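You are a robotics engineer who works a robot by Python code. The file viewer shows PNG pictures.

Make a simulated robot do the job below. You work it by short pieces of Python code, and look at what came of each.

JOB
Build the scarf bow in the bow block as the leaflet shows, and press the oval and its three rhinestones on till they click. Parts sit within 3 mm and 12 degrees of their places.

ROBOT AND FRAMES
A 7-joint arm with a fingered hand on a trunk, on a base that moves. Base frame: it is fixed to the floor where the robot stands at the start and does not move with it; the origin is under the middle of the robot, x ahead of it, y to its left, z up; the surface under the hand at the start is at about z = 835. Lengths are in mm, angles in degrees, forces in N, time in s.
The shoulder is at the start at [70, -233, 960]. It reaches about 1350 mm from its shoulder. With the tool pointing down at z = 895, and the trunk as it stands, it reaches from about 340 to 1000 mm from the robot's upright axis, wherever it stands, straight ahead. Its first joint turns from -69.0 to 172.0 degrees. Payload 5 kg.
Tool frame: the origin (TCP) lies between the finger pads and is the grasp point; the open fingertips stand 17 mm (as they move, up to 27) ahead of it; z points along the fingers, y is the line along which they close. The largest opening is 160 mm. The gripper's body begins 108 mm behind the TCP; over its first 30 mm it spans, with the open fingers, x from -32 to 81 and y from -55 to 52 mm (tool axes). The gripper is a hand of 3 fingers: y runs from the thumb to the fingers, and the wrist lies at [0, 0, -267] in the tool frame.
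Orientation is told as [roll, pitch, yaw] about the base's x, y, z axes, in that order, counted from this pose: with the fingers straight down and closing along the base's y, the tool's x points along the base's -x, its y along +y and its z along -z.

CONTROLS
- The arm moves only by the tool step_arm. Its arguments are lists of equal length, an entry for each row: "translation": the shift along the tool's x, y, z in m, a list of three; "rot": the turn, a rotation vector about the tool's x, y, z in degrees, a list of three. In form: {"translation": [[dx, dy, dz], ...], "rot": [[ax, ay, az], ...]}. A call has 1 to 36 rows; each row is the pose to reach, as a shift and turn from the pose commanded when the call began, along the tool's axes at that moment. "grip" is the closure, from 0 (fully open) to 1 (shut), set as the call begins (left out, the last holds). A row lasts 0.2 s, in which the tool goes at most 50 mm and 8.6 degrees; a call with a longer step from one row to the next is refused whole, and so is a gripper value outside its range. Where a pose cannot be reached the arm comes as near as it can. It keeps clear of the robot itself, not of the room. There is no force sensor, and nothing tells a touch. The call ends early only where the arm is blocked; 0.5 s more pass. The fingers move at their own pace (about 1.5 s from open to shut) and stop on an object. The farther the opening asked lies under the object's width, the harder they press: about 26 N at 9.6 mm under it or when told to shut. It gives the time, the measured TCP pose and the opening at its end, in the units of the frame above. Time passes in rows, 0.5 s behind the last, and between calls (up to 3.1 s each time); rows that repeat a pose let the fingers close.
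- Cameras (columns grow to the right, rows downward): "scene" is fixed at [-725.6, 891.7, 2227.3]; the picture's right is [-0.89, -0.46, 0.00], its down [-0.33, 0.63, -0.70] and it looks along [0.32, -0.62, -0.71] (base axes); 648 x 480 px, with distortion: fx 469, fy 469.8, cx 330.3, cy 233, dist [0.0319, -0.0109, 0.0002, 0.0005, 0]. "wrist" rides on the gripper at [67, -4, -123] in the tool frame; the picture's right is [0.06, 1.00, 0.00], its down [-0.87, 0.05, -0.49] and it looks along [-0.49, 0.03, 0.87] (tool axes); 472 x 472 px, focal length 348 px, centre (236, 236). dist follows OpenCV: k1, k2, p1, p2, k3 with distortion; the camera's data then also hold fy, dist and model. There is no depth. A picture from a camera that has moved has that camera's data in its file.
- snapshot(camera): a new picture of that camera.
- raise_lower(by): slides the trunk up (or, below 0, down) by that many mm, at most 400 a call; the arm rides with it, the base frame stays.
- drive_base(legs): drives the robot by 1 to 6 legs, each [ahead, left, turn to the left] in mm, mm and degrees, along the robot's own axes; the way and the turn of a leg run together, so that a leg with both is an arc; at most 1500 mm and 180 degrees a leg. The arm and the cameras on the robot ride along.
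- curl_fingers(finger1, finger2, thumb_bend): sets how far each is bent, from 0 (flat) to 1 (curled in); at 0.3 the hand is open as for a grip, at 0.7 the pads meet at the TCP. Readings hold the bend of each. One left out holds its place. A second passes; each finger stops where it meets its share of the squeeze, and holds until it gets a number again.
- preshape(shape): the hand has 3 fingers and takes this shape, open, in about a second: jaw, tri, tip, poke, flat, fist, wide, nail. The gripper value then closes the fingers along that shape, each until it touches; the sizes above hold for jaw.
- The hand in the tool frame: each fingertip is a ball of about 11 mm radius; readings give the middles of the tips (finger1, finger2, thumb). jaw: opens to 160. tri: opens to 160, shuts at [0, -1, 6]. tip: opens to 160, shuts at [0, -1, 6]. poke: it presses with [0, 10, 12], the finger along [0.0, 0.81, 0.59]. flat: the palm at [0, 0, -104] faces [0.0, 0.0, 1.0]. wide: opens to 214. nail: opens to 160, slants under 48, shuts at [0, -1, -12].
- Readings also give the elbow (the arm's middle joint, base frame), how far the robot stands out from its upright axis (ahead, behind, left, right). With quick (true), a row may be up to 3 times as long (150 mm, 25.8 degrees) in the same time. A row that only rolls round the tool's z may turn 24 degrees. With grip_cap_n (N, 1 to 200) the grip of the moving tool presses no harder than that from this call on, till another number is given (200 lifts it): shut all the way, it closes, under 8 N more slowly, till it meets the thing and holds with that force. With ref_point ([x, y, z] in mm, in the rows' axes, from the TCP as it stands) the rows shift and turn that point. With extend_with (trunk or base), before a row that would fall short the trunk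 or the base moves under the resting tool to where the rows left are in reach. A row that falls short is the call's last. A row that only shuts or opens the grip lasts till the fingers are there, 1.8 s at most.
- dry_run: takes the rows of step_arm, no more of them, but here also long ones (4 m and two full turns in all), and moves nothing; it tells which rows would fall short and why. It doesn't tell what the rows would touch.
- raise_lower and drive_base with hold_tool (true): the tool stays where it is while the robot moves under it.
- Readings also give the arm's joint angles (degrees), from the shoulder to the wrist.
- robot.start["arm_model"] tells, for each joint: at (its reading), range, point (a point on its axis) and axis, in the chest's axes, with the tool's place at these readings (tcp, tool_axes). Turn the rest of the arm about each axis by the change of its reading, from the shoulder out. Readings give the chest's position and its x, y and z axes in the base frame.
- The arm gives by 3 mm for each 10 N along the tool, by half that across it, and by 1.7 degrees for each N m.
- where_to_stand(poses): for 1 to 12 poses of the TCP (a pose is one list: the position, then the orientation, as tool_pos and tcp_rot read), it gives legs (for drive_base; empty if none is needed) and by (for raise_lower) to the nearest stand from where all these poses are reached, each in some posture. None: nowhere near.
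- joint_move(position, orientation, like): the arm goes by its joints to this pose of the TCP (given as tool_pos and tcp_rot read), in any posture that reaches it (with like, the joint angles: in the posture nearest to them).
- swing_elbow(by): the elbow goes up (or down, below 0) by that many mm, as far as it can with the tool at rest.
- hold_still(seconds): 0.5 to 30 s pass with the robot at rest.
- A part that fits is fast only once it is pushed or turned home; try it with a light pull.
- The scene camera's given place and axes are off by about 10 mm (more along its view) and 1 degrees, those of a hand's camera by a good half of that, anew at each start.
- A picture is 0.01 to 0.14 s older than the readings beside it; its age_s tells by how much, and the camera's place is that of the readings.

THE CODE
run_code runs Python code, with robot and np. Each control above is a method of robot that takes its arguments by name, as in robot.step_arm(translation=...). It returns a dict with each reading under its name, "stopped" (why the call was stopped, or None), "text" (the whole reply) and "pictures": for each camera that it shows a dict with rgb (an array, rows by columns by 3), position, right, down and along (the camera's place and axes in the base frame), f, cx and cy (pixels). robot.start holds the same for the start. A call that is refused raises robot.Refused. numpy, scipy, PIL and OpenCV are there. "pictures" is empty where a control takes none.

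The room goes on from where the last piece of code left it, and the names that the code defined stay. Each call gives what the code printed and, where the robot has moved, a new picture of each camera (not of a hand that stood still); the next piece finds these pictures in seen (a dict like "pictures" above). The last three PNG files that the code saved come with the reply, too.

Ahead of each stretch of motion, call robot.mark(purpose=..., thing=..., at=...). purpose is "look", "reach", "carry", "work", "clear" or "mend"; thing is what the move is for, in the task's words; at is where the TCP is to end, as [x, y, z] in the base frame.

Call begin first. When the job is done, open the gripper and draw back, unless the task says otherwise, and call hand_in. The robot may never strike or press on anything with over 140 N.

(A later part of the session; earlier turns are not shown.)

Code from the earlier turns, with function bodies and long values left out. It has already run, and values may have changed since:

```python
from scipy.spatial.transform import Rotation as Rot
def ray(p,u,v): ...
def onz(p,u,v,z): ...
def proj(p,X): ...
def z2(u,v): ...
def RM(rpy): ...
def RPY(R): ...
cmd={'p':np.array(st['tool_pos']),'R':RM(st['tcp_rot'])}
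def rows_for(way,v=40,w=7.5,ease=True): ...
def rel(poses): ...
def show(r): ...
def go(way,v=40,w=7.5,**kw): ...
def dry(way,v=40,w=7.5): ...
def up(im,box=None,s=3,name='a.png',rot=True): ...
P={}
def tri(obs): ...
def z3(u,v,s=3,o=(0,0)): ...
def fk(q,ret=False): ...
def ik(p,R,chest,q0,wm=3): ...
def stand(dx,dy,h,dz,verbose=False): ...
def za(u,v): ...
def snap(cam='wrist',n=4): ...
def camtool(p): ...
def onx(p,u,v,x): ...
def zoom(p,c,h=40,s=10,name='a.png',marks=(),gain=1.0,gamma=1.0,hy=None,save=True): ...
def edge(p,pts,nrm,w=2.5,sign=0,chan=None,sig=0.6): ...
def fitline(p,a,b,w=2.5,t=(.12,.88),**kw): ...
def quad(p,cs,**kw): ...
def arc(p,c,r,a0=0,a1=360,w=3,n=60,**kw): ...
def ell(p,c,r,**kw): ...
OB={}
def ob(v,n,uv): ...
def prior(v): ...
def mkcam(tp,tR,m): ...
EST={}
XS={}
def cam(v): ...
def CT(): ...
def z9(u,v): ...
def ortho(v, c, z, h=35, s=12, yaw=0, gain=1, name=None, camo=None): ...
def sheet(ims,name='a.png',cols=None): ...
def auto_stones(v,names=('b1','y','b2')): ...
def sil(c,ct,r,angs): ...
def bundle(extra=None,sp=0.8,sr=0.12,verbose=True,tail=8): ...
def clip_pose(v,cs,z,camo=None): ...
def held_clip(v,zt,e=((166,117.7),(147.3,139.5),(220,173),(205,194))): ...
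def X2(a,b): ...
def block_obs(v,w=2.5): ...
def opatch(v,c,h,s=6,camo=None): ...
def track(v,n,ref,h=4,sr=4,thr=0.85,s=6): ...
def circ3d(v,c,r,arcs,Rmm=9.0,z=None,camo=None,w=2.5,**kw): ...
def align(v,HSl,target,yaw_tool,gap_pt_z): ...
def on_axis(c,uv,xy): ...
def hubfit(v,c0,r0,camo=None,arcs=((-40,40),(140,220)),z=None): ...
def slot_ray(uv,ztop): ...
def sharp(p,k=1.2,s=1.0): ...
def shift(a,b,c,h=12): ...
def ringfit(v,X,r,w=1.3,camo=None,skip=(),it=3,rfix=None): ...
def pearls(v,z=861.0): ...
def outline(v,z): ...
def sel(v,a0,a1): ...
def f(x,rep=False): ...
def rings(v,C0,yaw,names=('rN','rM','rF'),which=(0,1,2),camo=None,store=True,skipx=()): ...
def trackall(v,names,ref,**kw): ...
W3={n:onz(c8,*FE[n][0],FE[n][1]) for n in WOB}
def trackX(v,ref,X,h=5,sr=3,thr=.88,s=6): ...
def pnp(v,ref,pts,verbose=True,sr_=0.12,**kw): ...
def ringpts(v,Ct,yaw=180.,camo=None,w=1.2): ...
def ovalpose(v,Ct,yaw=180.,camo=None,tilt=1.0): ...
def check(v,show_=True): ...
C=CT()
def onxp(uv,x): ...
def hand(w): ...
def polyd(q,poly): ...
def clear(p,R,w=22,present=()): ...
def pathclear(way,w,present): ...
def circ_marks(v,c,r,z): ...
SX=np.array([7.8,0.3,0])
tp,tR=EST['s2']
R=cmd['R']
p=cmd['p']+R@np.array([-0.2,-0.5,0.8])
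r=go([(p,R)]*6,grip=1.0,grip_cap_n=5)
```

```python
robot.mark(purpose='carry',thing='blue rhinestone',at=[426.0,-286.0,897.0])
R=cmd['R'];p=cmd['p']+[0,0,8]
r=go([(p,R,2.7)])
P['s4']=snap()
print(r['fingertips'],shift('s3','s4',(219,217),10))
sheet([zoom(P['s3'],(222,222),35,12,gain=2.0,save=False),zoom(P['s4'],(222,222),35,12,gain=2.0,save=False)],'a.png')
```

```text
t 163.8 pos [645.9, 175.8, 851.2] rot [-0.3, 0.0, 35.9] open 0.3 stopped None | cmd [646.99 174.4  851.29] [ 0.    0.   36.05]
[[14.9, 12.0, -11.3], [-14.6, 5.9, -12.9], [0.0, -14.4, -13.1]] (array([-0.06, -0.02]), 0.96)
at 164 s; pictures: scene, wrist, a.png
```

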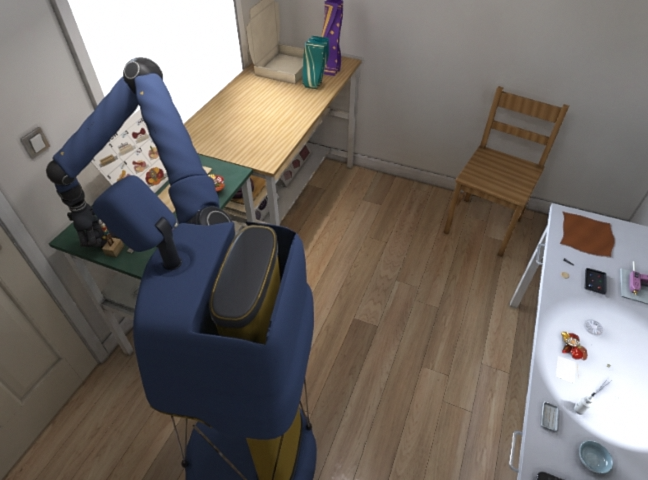

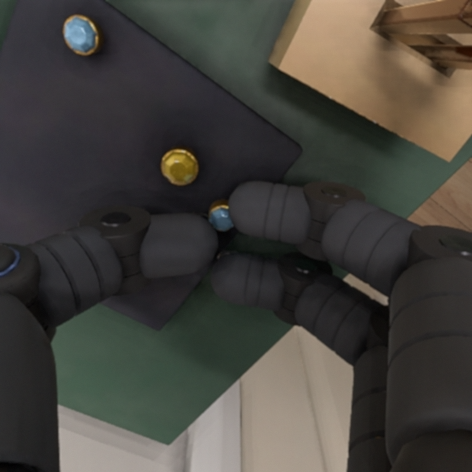

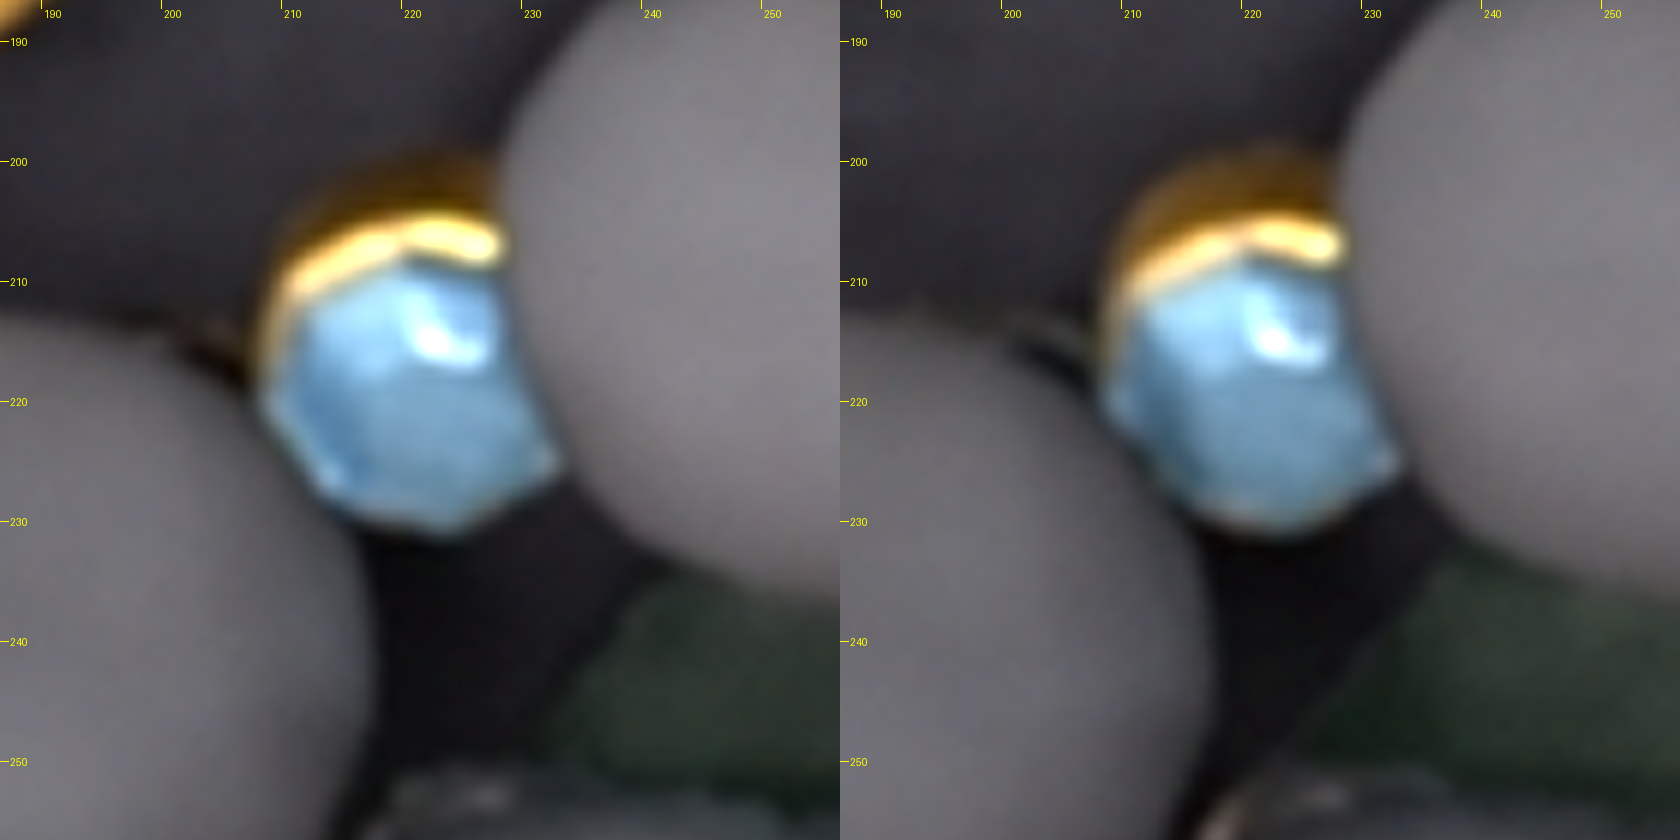

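```python
auto_stones('s3',('b1','y'));auto_stones('s4',('b1','y'))
# marks on the finished stack, from the picture after the oval was let go
c14=cam('v14');o=ovalpose('v14',[-0.8,-1.4,17.6],tilt=.05);tp,tR=EST['v14']
Ro=Rot.from_euler('z',4.8,degrees=True).as_matrix()
Cc=onz(c14,*proj(C,o[:3]),894.4);print(Cc)
SN=[]
for i,(a,b) in enumerate([(-26,0),(-23,9),(-23,-9),(-15,14.5),(-15,-14.5),(-5,16),(-5,-16),(6,15),(6,-15),(15,14),(15,-14),(25,5),(25,-5)]):
    n=f'pl{i}';XS[n]=Cc+Ro@np.array([a,b,-1.0]);OB[n]={};ob('v14',n,proj(c14,XS[n]));SN.append(n)
for n,k in [('qN',-1),('qM',0),('qF',1)]: XS[n]=Cc+Ro@np.array([15.185*k,0,0]);OB[n]={};ob('v14',n,proj(c14,XS[n]))
for i,(uv,z) in enumerate([(z3(487,368,4,(40,40)),889),(z3(548,432,4,(40,40)),886),(z3(395,480,4,(40,40)),889),(z3(472,520,4,(40,40)),886),(z3(440,290,4,(40,40)),886),(z3(318,450,4,(40,40)),886),(z3(765,245,4,(40,40)),884),
     (z3(520,250,4,(40,40)),874),(z3(765,130,4,(40,40)),874),(z3(992,290,4,(40,40)),874),(z3(1060,355,4,(40,40)),884),(z3(1142,470,4,(40,40)),884),(z3(232,460,4,(40,40)),871),(z3(1190,425,4,(40,40)),871),(z3(683,950,4,(40,40)),884)]):
    n=f'u{i}';XS[n]=onz(c14,*uv,z);OB[n]={};ob('v14',n,uv);SN.append(n)
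for n in ['k1','k2','peg']: 
    q=trackX('v14','g8',W3[n],h=7);ob('v14',n,q);q=trackX('v13','g8',W3[n],h=7);ob('v13',n,q)
trackall('v13',[n for n in SN if n not in('pl3','pl4','pl5','pl6','pl7','pl8','pl9','pl10','u14')],'v14',h=4,sr=2.5,thr=.86)
o13=ovalpose('v13',[-0.4,-0.8,-5.9],tilt=.05)
for n,k in [('qN',-1),('qM',0),('qF',1)]: ob('v13',n,proj(C,o13[:3]+15.185*k*np.array([np.cos(np.radians(o13[5])),np.sin(np.radians(o13[5])),0])))
def ovcon(X,T):
    e=[(np.linalg.norm(X['qF']-X['qN'])-30.37)/.06,(X['qF'][2]-X['qN'][2])/.3,*((X['qF']+X['qN'])/2-X['qM'])/.03]
    e+=[(X[n][2]-X['qM'][2]+1.0)/.3 for n in X if n[:2]=='pl']
    e+=[(X[n][2]-Z0[n])/2.5 for n in X if n in Z0]
    return np.array(e)
Z0={n:XS[n][2] for n in SN if n[0]=='u'}
bundle(extra=ovcon,tail=6)
for n in ['qN','qM','qF']: print(n,XS[n])
print(EST['v13'][0],EST['v14'][0])
tp,tR=EST['s3'];zr=(tR.T@(np.r_[XS['b2'][:2],850.1]-tp))[2];ST=onz(C,221.6,217.9,zr);print('stone rim centre in tool',ST)
def tcirc(c,r,z,col=(0,255,255),st=15): return [(*proj(C,np.array([c[0]+r*np.cos(a),c[1]+r*np.sin(a),z])),col) for a in np.radians(np.arange(0,360,st))]
zoom(P['s4'],(222,215),25,16,'a.png',gain=2.2,marks=tcirc(ST,5.55,ST[2])+tcirc(ST,5.5,ST[2]+7.5,(255,0,0)))
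```

```text
s3 b1 [73.05 34.48] [70.69 33.61] (34.265811920166016, 44.661808013916016)
s3 y [178.11 173.07] [175.99 171.99] (35.696083068847656, 39.875213623046875)
s4 b1 [83.66 36.44] [80.48 34.59] (32.34663772583008, 42.03838348388672)
s4 y [181.81 167.74] [179.3  166.64] (34.54197311401367, 38.32693099975586)
[ 434.2  -287.06  894.4 ]
v13 [('pl0', np.float64(-0.9), np.float64(0.2)), ('pl1', np.float64(-1.0), np.float64(0.1)), ('pl2', np.float64(-1.0), np.float64(0.3)), ('pl11', np.float64(-1.0), np.float64(0.2)), ('pl12', np.float64(-1.0), np.float64(0.2)), ('u0', np.float64(-0.9), np.float64(0.5)), ('u1', np.float64(-1.0), np.float64(0.5)), ('u3', np.float64(-1.0), np.float64(0.5)), ('u4', np.float64(-0.9), np.float64(0.5)), ('u6', np.float64(-0.7), np.float64(0.2)), ('u7', np.float64(-1.0), np.float64(0.5)), ('u8', np.float64(-0.5), np.float64(0.1)), ('u9', np.float64(-0.7), np.float64(0.0)), ('u10', np.float64(-0.7), np.float64(-0.0)), ('u12', np.float64(-1.0), np.float64(0.5)), ('u13', np.float64(-0.6), np.float64(-0.0))]
mount [ 2.22  4.2  -4.84  0.    0.4   0.19 -0.04] +- [0.3  0.27 0.41 0.07 0.06 0.05 0.09] cost 186.5
tabc [816.71 262.71 833.02] max err 1.2 hi
leafBR [ 673.56 -444.57  841.67] max err 1.3 y9
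grid1 [ 663.99 -285.05  847.01] max err 1.1 leaf
yhub [549.07 -24.22 855.02] max err 1.1 c1
phub [ 574.01 -265.3   854.64] max err 1.1 b4
post [ 433.79 -286.33  888.02] max err 1.1 b5
v13 est-cmd [-1.9   1.84  2.87] [-0.07 -0.07  0.09]
v14 est-cmd [-2.64  2.47  1.86] [-0.11 -0.11  0.03]
s1 est-cmd [-0.53  1.77  1.29] [-0.33 -0.16 -0.05]
s2 est-cmd [-1.02  2.08  2.07] [-0.3  -0.18 -0.08]
s3 est-cmd [-0.95  2.17  1.09] [-0.29 -0.2  -0.11]
s4 est-cmd [-0.96  1.84  0.03] [-0.28 -0.16 -0.12]
qN [ 418.75 -288.36  894.54]
qM [ 433.88 -287.08  894.53]
qF [ 449.01 -285.81  894.52]
[ 433.44 -286.3   888.47] [ 432.7  -285.66  912.46]
stone rim centre in tool [ 7.58 -0.09 -5.72]
a.png origin (197, 190) scale 16
at 164 s; pictures: a.png
```

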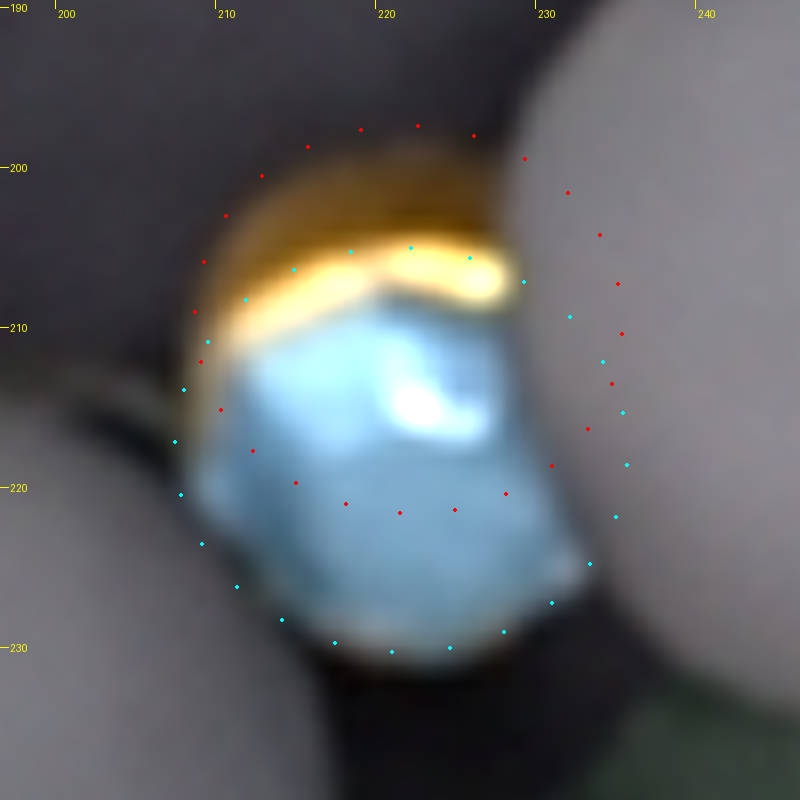

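```python
ST=np.array([7.5,-0.1,-5.7]);SB=ST+[0,0,7.9]
R=RM([0,0,12]);OB_=np.array([-2.2,2.3,1.7])
hov=np.r_[XS['qN'][:2],893.4+5.5]-R@SB-OB_;print(hov)
way=[(cmd['p']+[1,-1,18],cmd['R'],9),((659,148,888),RM([0,0,29]),20),((654,72,906),RM([0,0,16]),32),((598,-35,914),RM([0,0,12]),42),(hov+[20,30,16],R,44),(hov+[3,4,9],R,20),(hov,R,6)]
print(pathclear(way[:4],2,('y','b1')))
r=go(way)
P['s5']=snap()
print(r['fingertips'],shift('s4','s5',(219,217),9))
up(np.clip(P['s5']['rgb']*1.3,0,255).astype(np.uint8),None,2.5,'a.png',rot=False)
zoom(P['s5'],(222,205),45,10,'b.png',gain=1.7,marks=tcirc(ST,5.55,ST[2]))
```

```text
[ 428.27 -289.    899.4 ]
{'block': (22.1, 'f1', [647.0, 174.0, 856.0]), 'pin': (17.1, 'cam', [647.0, 174.0, 856.0]), 'peg': (12.2, 'thumb', [647.0, 174.0, 856.0]), 'leaflet': (27.0, 'thumb', [645.0, 55.0, 907.0]), 'y': (12.9, 'thumb', [647.0, 174.0, 856.0]), 'b1': (48.9, 'f1', [656.0, 110.0, 897.0])}
t 168.5 pos [427.4, -286.6, 901.4] rot [-0.4, -0.1, 12.1] open 0.3 stopped None | cmd [ 428.27 -289.    899.4 ] [ 0.  0. 12.]
[[15.2, 11.5, -12.2], [-14.6, 5.9, -12.9], [0.0, -14.4, -13.1]] None
b.png origin (177, 160) scale 10
at 169 s; pictures: scene, wrist, a.png, b.png
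```

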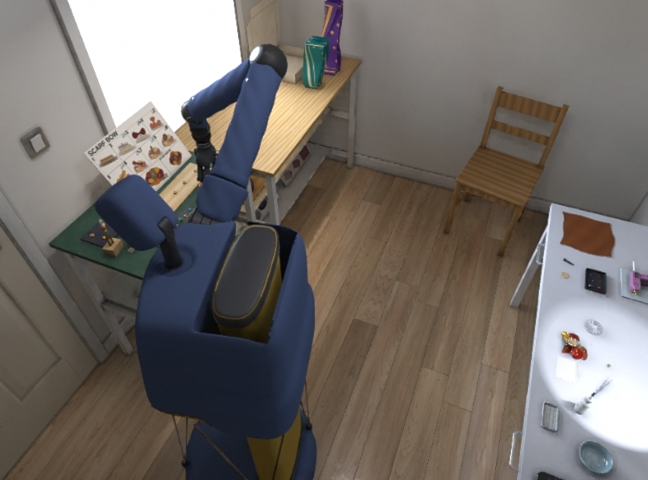

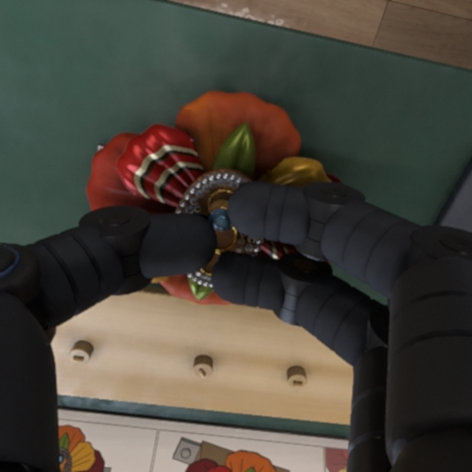

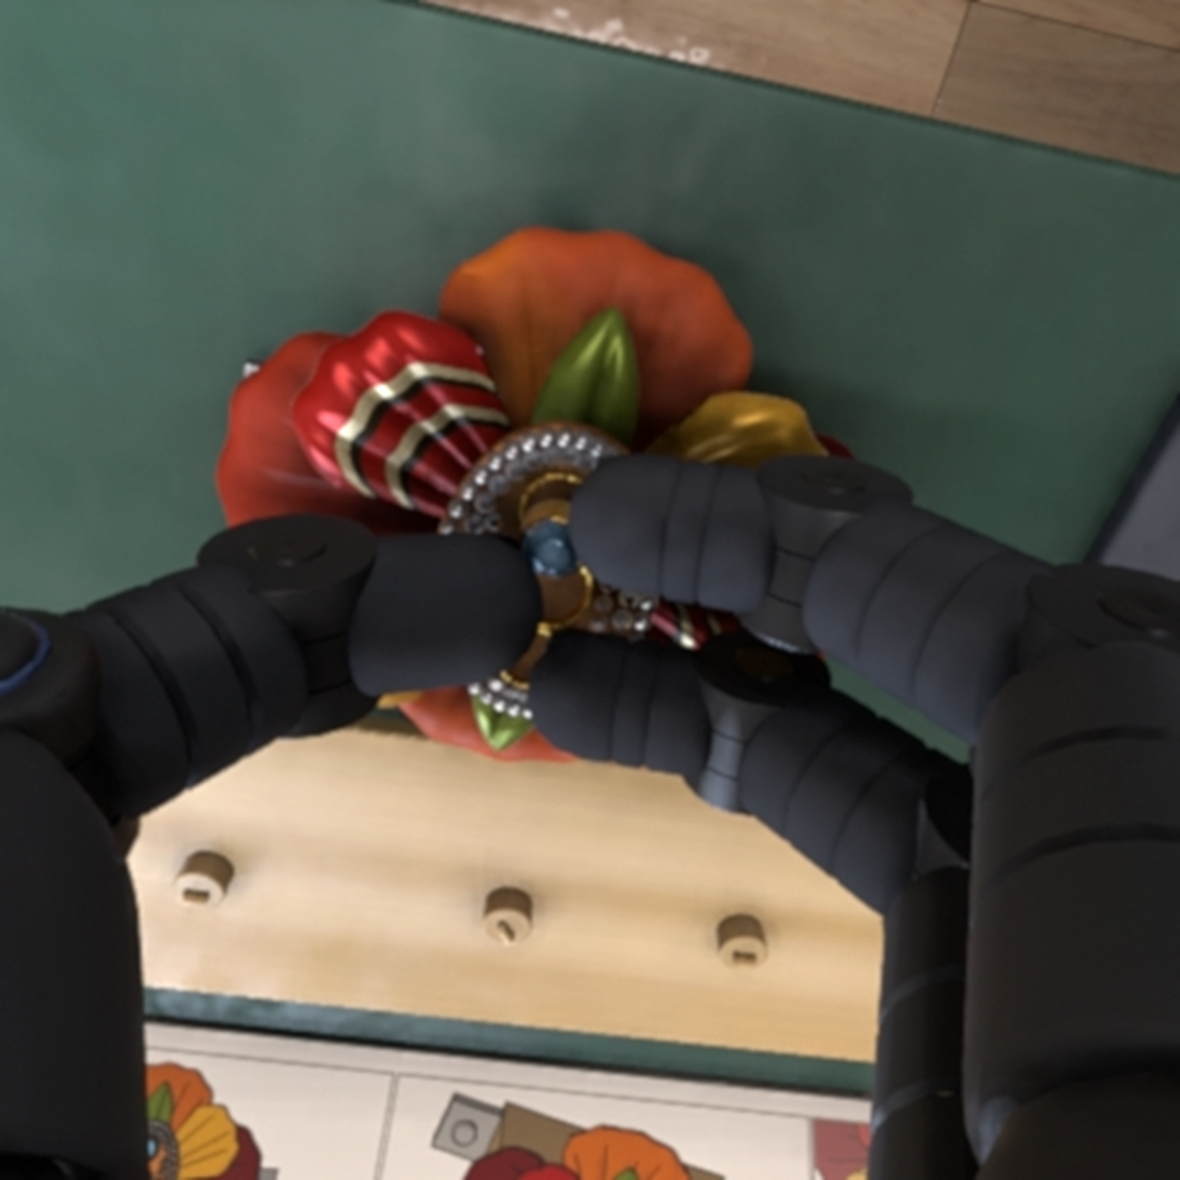

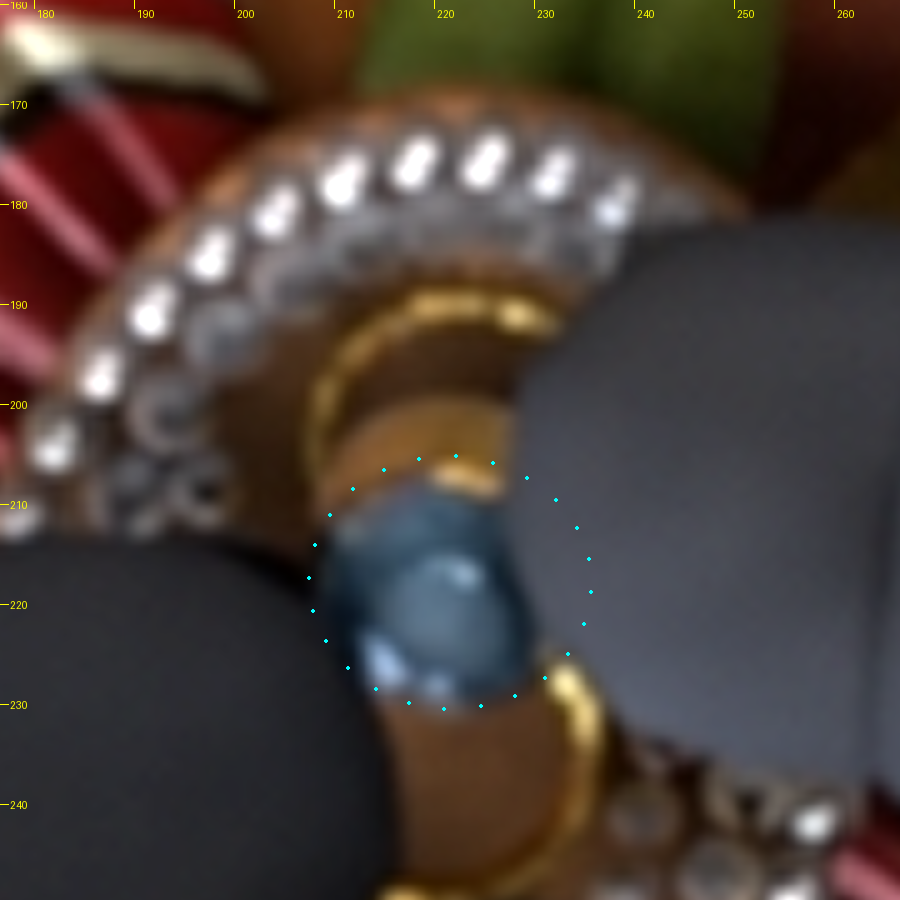

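```python
SP={n:XS[n].copy() for n in SN+['k1','k2','peg'] if n in OB and len(OB[n])>1}
for n in SN:
    if n not in SP and n[0]=='p': SP[n]=XS[n]+(XS['qM']-Cc)
def locate(v,ring,hide=(),skip=(),names=None):
    pts={n:X for n,X in SP.items() if n not in hide}
    uv=pnp(v,'v14',pts,h=4,sr=2.5,thr=.86);print('  used',list(uv))
    tp,tR=EST[v];q=tR.T@(XS[ring]-tp);print('  ring in tool',q);return q
q=locate('s5','qN')
def ringmarks(v): return [m for n,r0 in(('qN',6.46),('qM',7.95),('qF',6.46)) for m in circ_marks(v,XS[n],r0,XS[n][2])]
zoom(P['s5'],(222,225),55,9,'a.png',gain=1.7,marks=ringmarks('s5'))
sheet([zoom(P['s4'],(222,215),22,16,gain=2.0,save=False,marks=tcirc(ST,5.55,ST[2])+tcirc(ST,5.5,ST[2]+6.5,(255,0,0))),zoom(P['s5'],(222,215),22,16,gain=3,save=False,marks=tcirc(ST,5.55,ST[2])+tcirc(ST,5.5,ST[2]+6.5,(255,0,0)))],'b.png')
```

```text
s5 n 13 est-cmd [-1.54  2.04  1.13] pos [ 426.73 -286.96  900.53] [-0.33 -0.09 11.98] res px {'u6': [0.0, -0.5], 'u7': [0.1, -0.8], 'u9': [-0.5, 0.1], 'k2': [0.5, 0.0]}
  used ['u0', 'u1', 'u3', 'u4', 'u6', 'u7', 'u8', 'u9', 'u10', 'u12', 'k1', 'k2', 'peg']
  ring in tool [8.1  0.33 5.98]
a.png origin (167, 170) scale 9
at 169 s; pictures: a.png, b.png
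```

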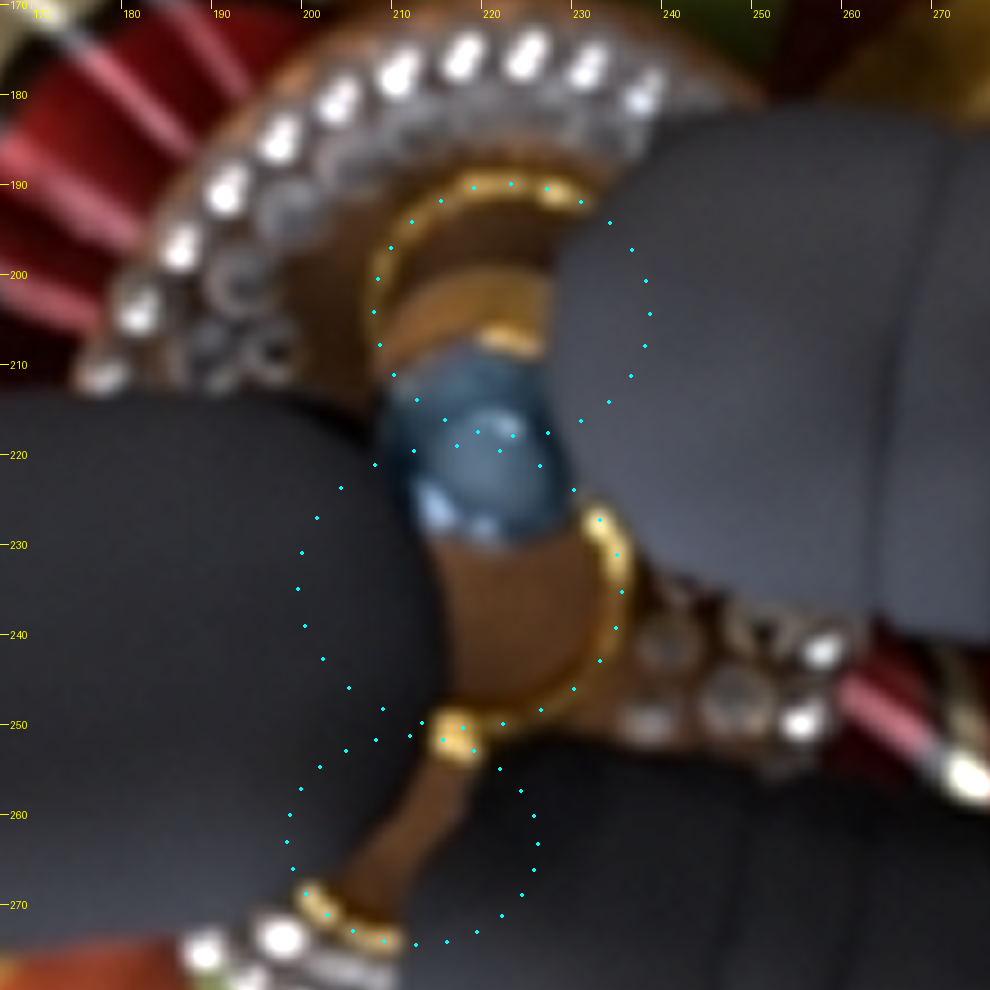

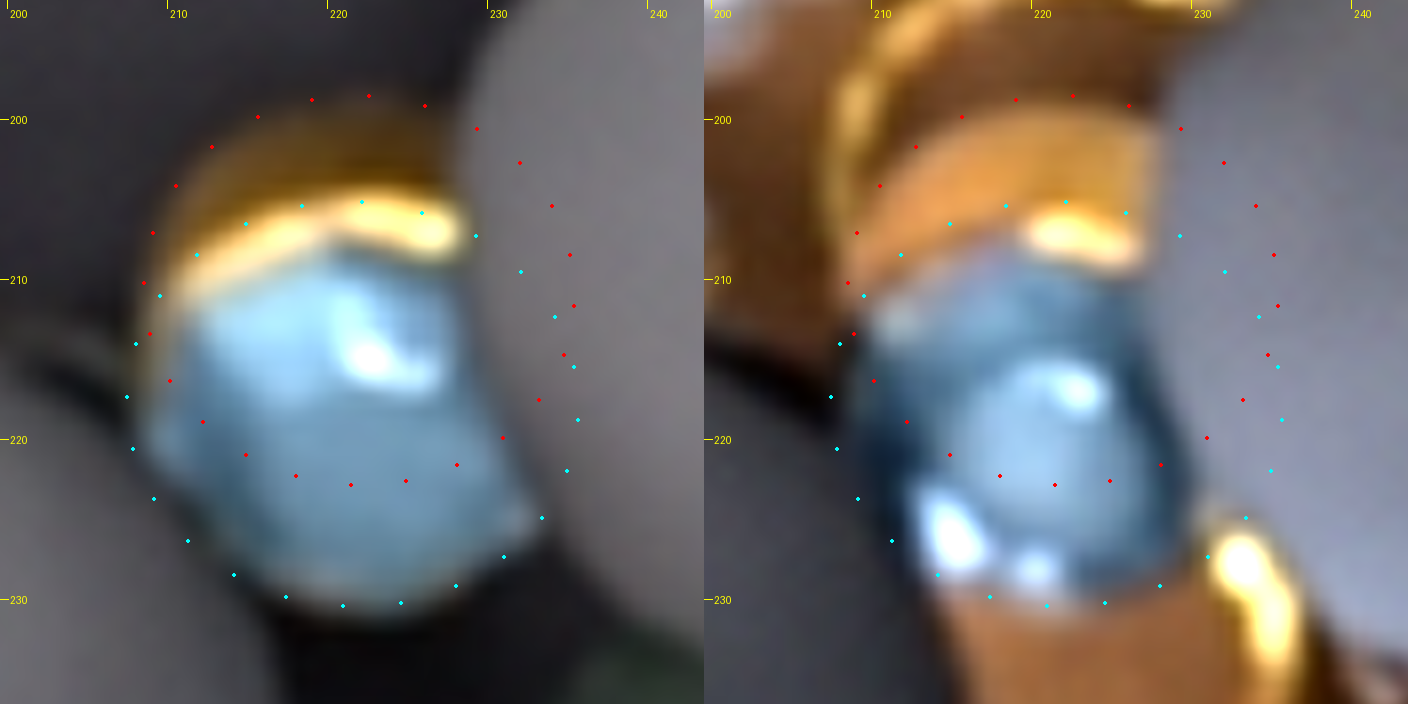

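```python
R=cmd['R'];p=cmd['p']+R@np.array([0.85,0.5,3.0])
r=go([(p,R,1.7)])
P['s6']=snap()
q=locate('s6','qN')
print(r['fingertips'],shift('s5','s6',(219,217),8))
zoom(P['s6'],(222,215),35,13,'a.png',gain=2.2,marks=ringmarks('s6'))
```

```text
t 169.2 pos [424.6, -286.1, 898.2] rot [-0.4, -0.1, 12.0] open 0.3 stopped None | cmd [ 427.33 -288.69  896.4 ] [ 0.  0. 12.]
s6 n 13 est-cmd [-1.57  2.23  1.88] pos [ 425.76 -286.45  898.28] [-0.36 -0.01 11.96] res px {'u9': [-0.7, 0.3], 'u10': [-0.1, 0.9]}
  used ['u0', 'u1', 'u3', 'u4', 'u6', 'u7', 'u8', 'u9', 'u10', 'u12', 'k1', 'k2', 'peg']
  ring in tool [ 7.25 -0.39  3.75]
[[15.2, 11.5, -12.2], [-14.6, 5.9, -12.9], [0.0, -14.4, -13.1]] (array([-0.09,  0.05]), 0.99)
a.png origin (187, 180) scale 13
at 169 s; pictures: scene, wrist, a.png
```

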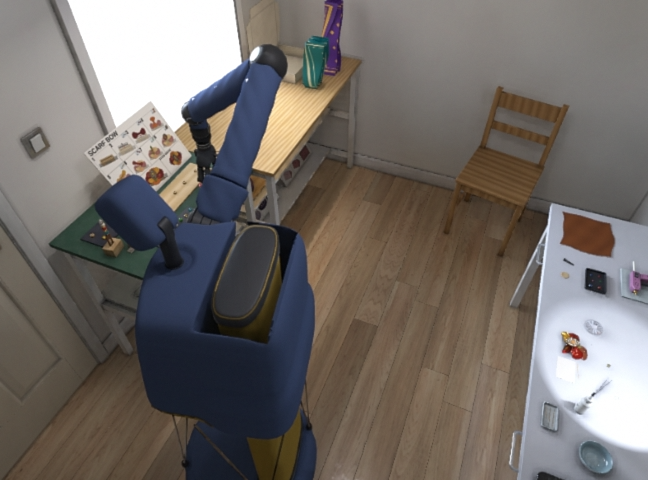

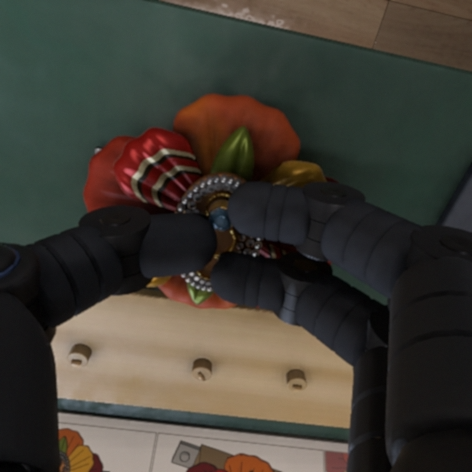

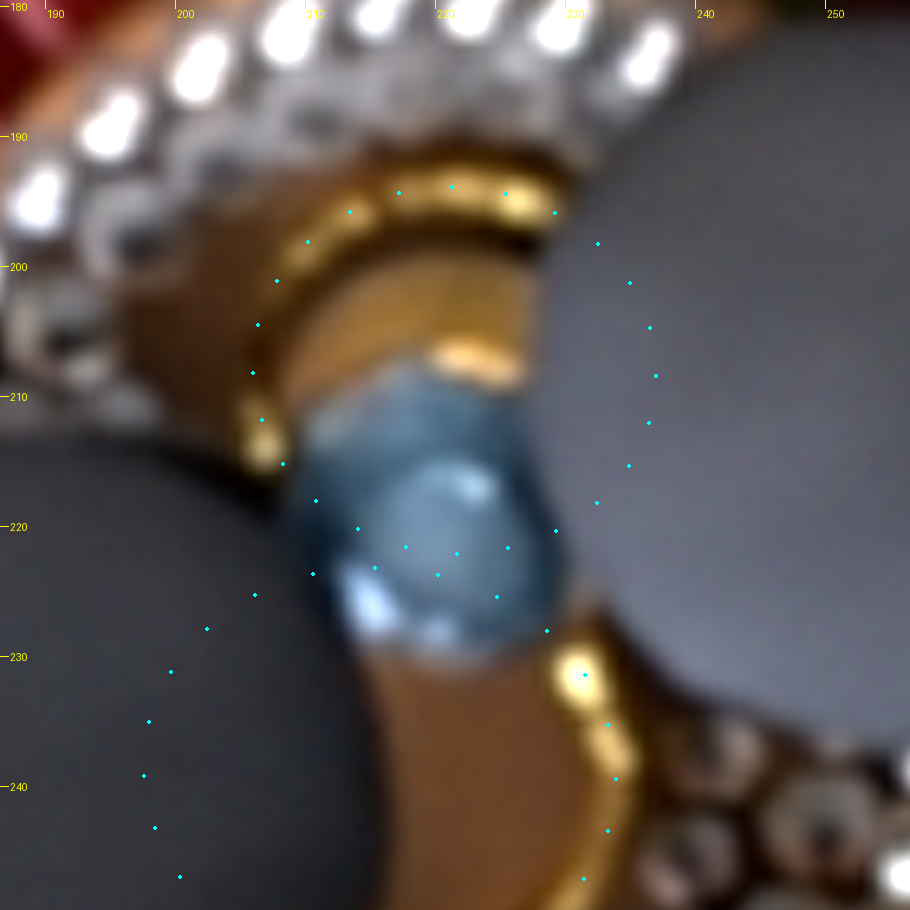

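```python
robot.mark(purpose='work',thing='blue rhinestone',at=[425.8,-286.5,895.0])
R=cmd['R'];p=cmd['p']+R@np.array([0,-0.1,4.8])
r=go([(p,R,1.6)])
P['s7']=snap()
q=locate('s7','qN')
print(r['fingertips'],shift('s6','s7',(219,217),8))
sheet([zoom(P['s6'],(222,215),35,12,gain=2.2,save=False),zoom(P['s7'],(222,215),35,12,gain=2.2,save=False,marks=ringmarks('s7'))],'a.png')
```

```text
t 170.5 pos [425.5, -287.1, 894.7] rot [-0.4, -0.1, 12.0] open 0.4 stopped None | cmd [ 427.35 -288.78  891.6 ] [ 0.  0. 12.]
s7 n 14 est-cmd [-1.36  2.06  2.16] pos [ 425.99 -286.72  893.76] [-0.33  0.06 11.87] res px {'u9': [-0.6, 0.4], 'u10': [0.1, 1.4], 'k2': [0.7, -0.1]}
  used ['pl12', 'u0', 'u1', 'u3', 'u4', 'u6', 'u7', 'u8', 'u9', 'u10', 'u12', 'k1', 'k2', 'peg']
  ring in tool [ 7.43 -0.11 -0.77]
[[15.2, 11.5, -12.2], [-14.6, 5.9, -12.9], [0.0, -14.4, -13.1]] (array([2.64, 5.37]), 0.63)
at 170 s; pictures: scene, wrist, a.png
```

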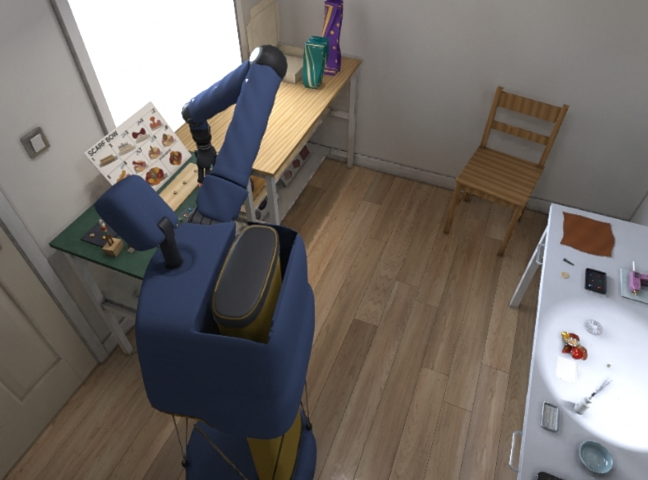

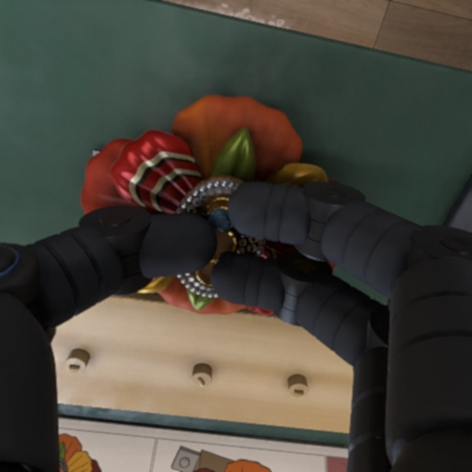

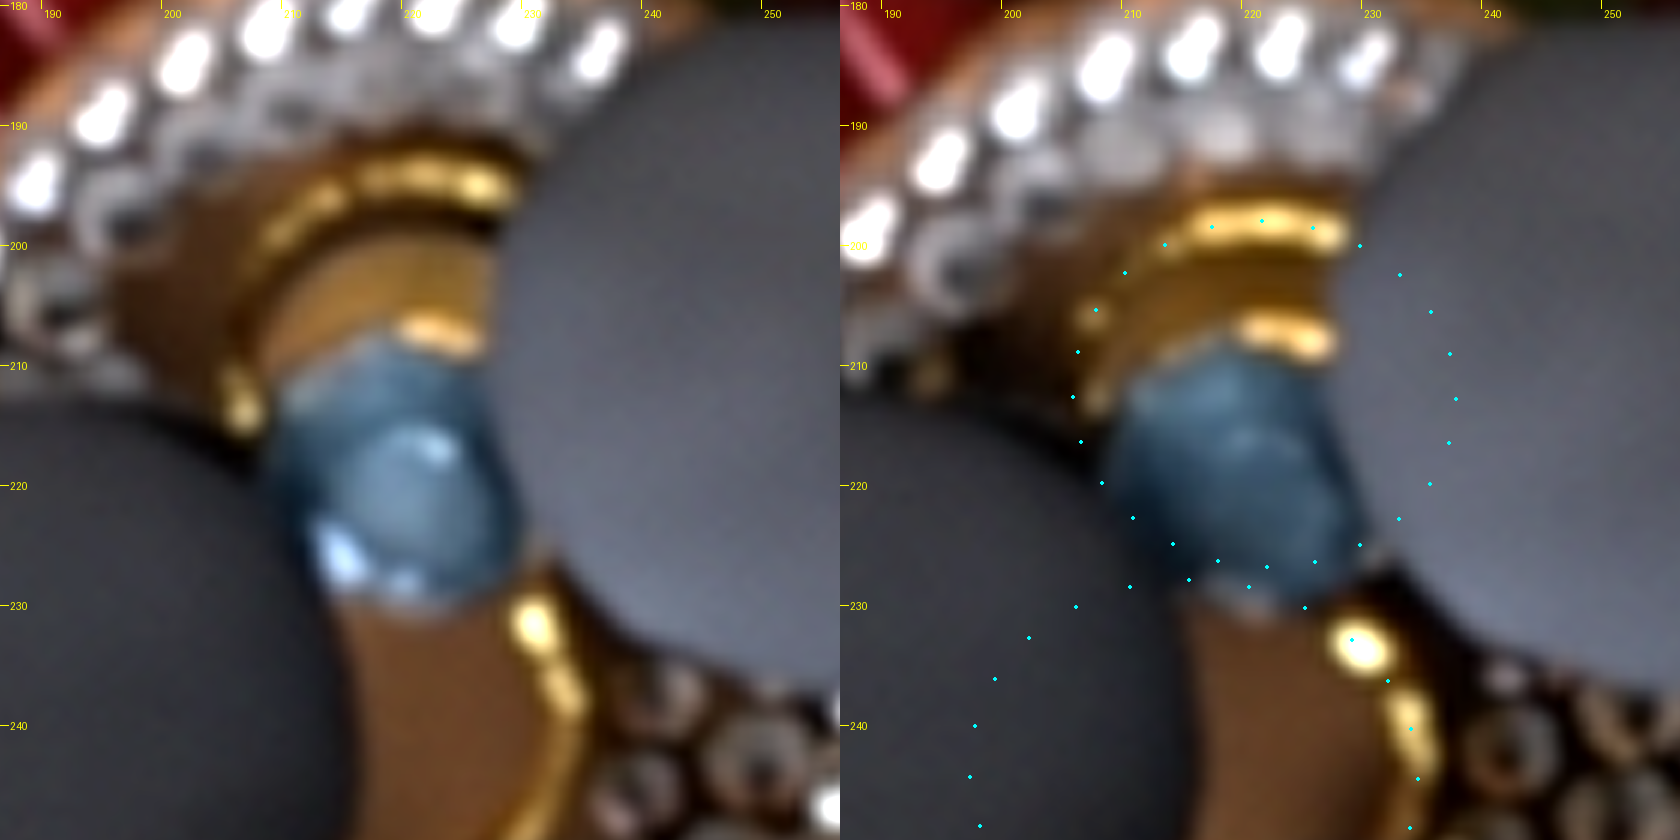

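```python
R=cmd['R'];p=cmd['p']+R@np.array([0,0,4.0])
r=go([(p,R,1.35)],grip=1.0,grip_cap_n=8)
P['s8']=snap()
q=locate('s8','qN')
print(r['fingertips'])
for c in [(222,208),(215,184),(165,160),(235,140),(225,100),(197,290),(100,170),(78,360),(202,373),(297,383)]: print(c,shift('s7','s8',c,7))
sheet([zoom(P['s7'],(222,215),35,12,gain=2.2,save=False),zoom(P['s8'],(222,215),35,12,gain=2.2,save=False,marks=ringmarks('s8'))],'a.png')
```

```text
t 171.3 pos [424.5, -285.6, 893.5] rot [-0.5, -0.1, 11.9] open 0.3 stopped None | cmd [ 427.35 -288.78  887.6 ] [ 0.  0. 12.]
s8 n 14 est-cmd [-1.64  1.97  5.93] pos [ 425.71 -286.81  893.53] [-0.34  0.42 11.83] res px {'u7': [-0.1, -0.6], 'u8': [0.8, -0.0], 'u9': [-0.6, 0.2], 'u10': [-0.2, 1.9], 'u12': [-0.2, -1.5], 'k2': [0.5, -0.2]}
  used ['pl2', 'u0', 'u1', 'u3', 'u4', 'u6', 'u7', 'u8', 'u9', 'u10', 'u12', 'k1', 'k2', 'peg']
  ring in tool [ 7.13 -0.09 -0.95]
[[14.7, 11.6, -10.9], [-14.6, 5.9, -12.9], [0.2, -13.4, -13.5]]
(222, 208) (array([ 0.88, -0.  ]), 0.85)
(215, 184) (array([0.14, 0.57]), 0.92)
(165, 160) (array([-0.1 ,  0.92]), 0.99)
(235, 140) (array([-0.2 ,  0.72]), 0.99)
(225, 100) (array([0.82, 1.77]), 0.99)
(197, 290) (array([0.22, 2.41]), 0.88)
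(100, 170) (array([0.26, 2.4 ]), 0.97)
(78, 360) (array([-0.17,  1.96]), 0.99)
(202, 373) (array([-0.08,  1.87]), 1.0)
(297, 383) (array([0.27, 1.85]), 0.99)
at 171 s; pictures: scene, wrist, a.png
```

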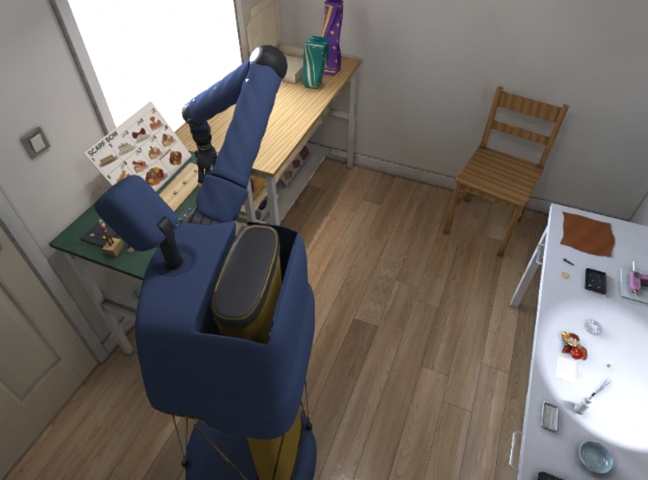

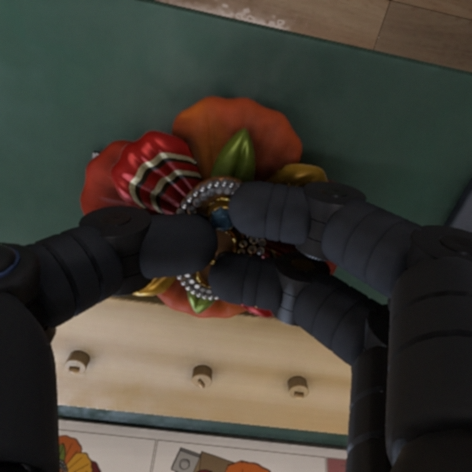

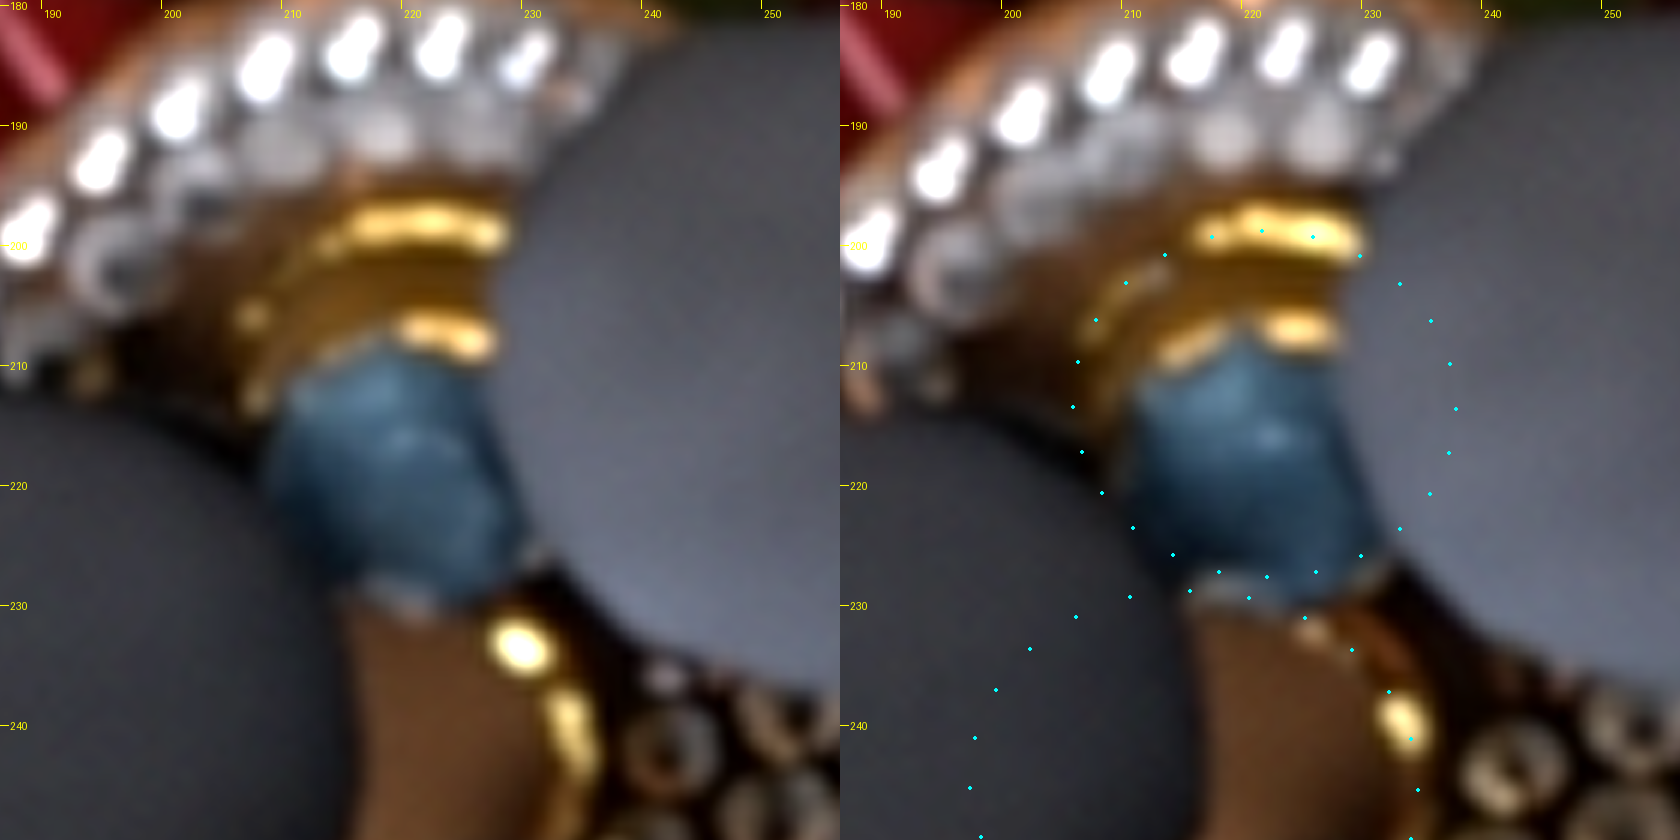

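```python
R=cmd['R'];p0=cmd['p'].copy()
r=go([(np.r_[p0[:2],891.8],R,4.2),(np.r_[p0[:2],894.8],R,1.5)],grip=1.0,grip_cap_n=5)
P['s9']=snap()
print(r['fingertips'])
for c in [(222,208),(215,184),(165,160),(235,140),(225,100),(197,290),(100,170),(78,360),(202,373),(297,383)]: print(c,shift('s7','s9',c,7))
sheet([zoom(P['s7'],(222,215),35,12,gain=2.2,save=False),zoom(P['s9'],(222,215),35,12,gain=2.2,save=False)],'a.png')
```

```text
t 172.2 pos [424.8, -287.3, 896.8] rot [-0.4, -0.1, 12.0] open 0.1 stopped None | cmd [ 427.35 -288.78  894.8 ] [ 0.  0. 12.]
[[14.7, 11.9, -12.5], [-14.6, 5.9, -12.9], [-0.1, -13.7, -12.6]]
(222, 208) (array([-0.91, -0.04]), 0.88)
(215, 184) (array([-0.99,  0.07]), 0.95)
(165, 160) (array([-0.76, -0.19]), 0.99)
(235, 140) (array([-0.26, -0.37]), 0.99)
(225, 100) (array([-0.38,  0.09]), 1.0)
(197, 290) (array([-1.14, -0.49]), 0.86)
(100, 170) (array([ 0.53, -0.3 ]), 0.97)
(78, 360) (array([ 0.2 , -2.94]), 0.99)
(202, 373) (array([-0.76, -2.95]), 1.0)
(297, 383) (array([-1.28, -3.03]), 0.99)
at 172 s; pictures: scene, wrist, a.png
```

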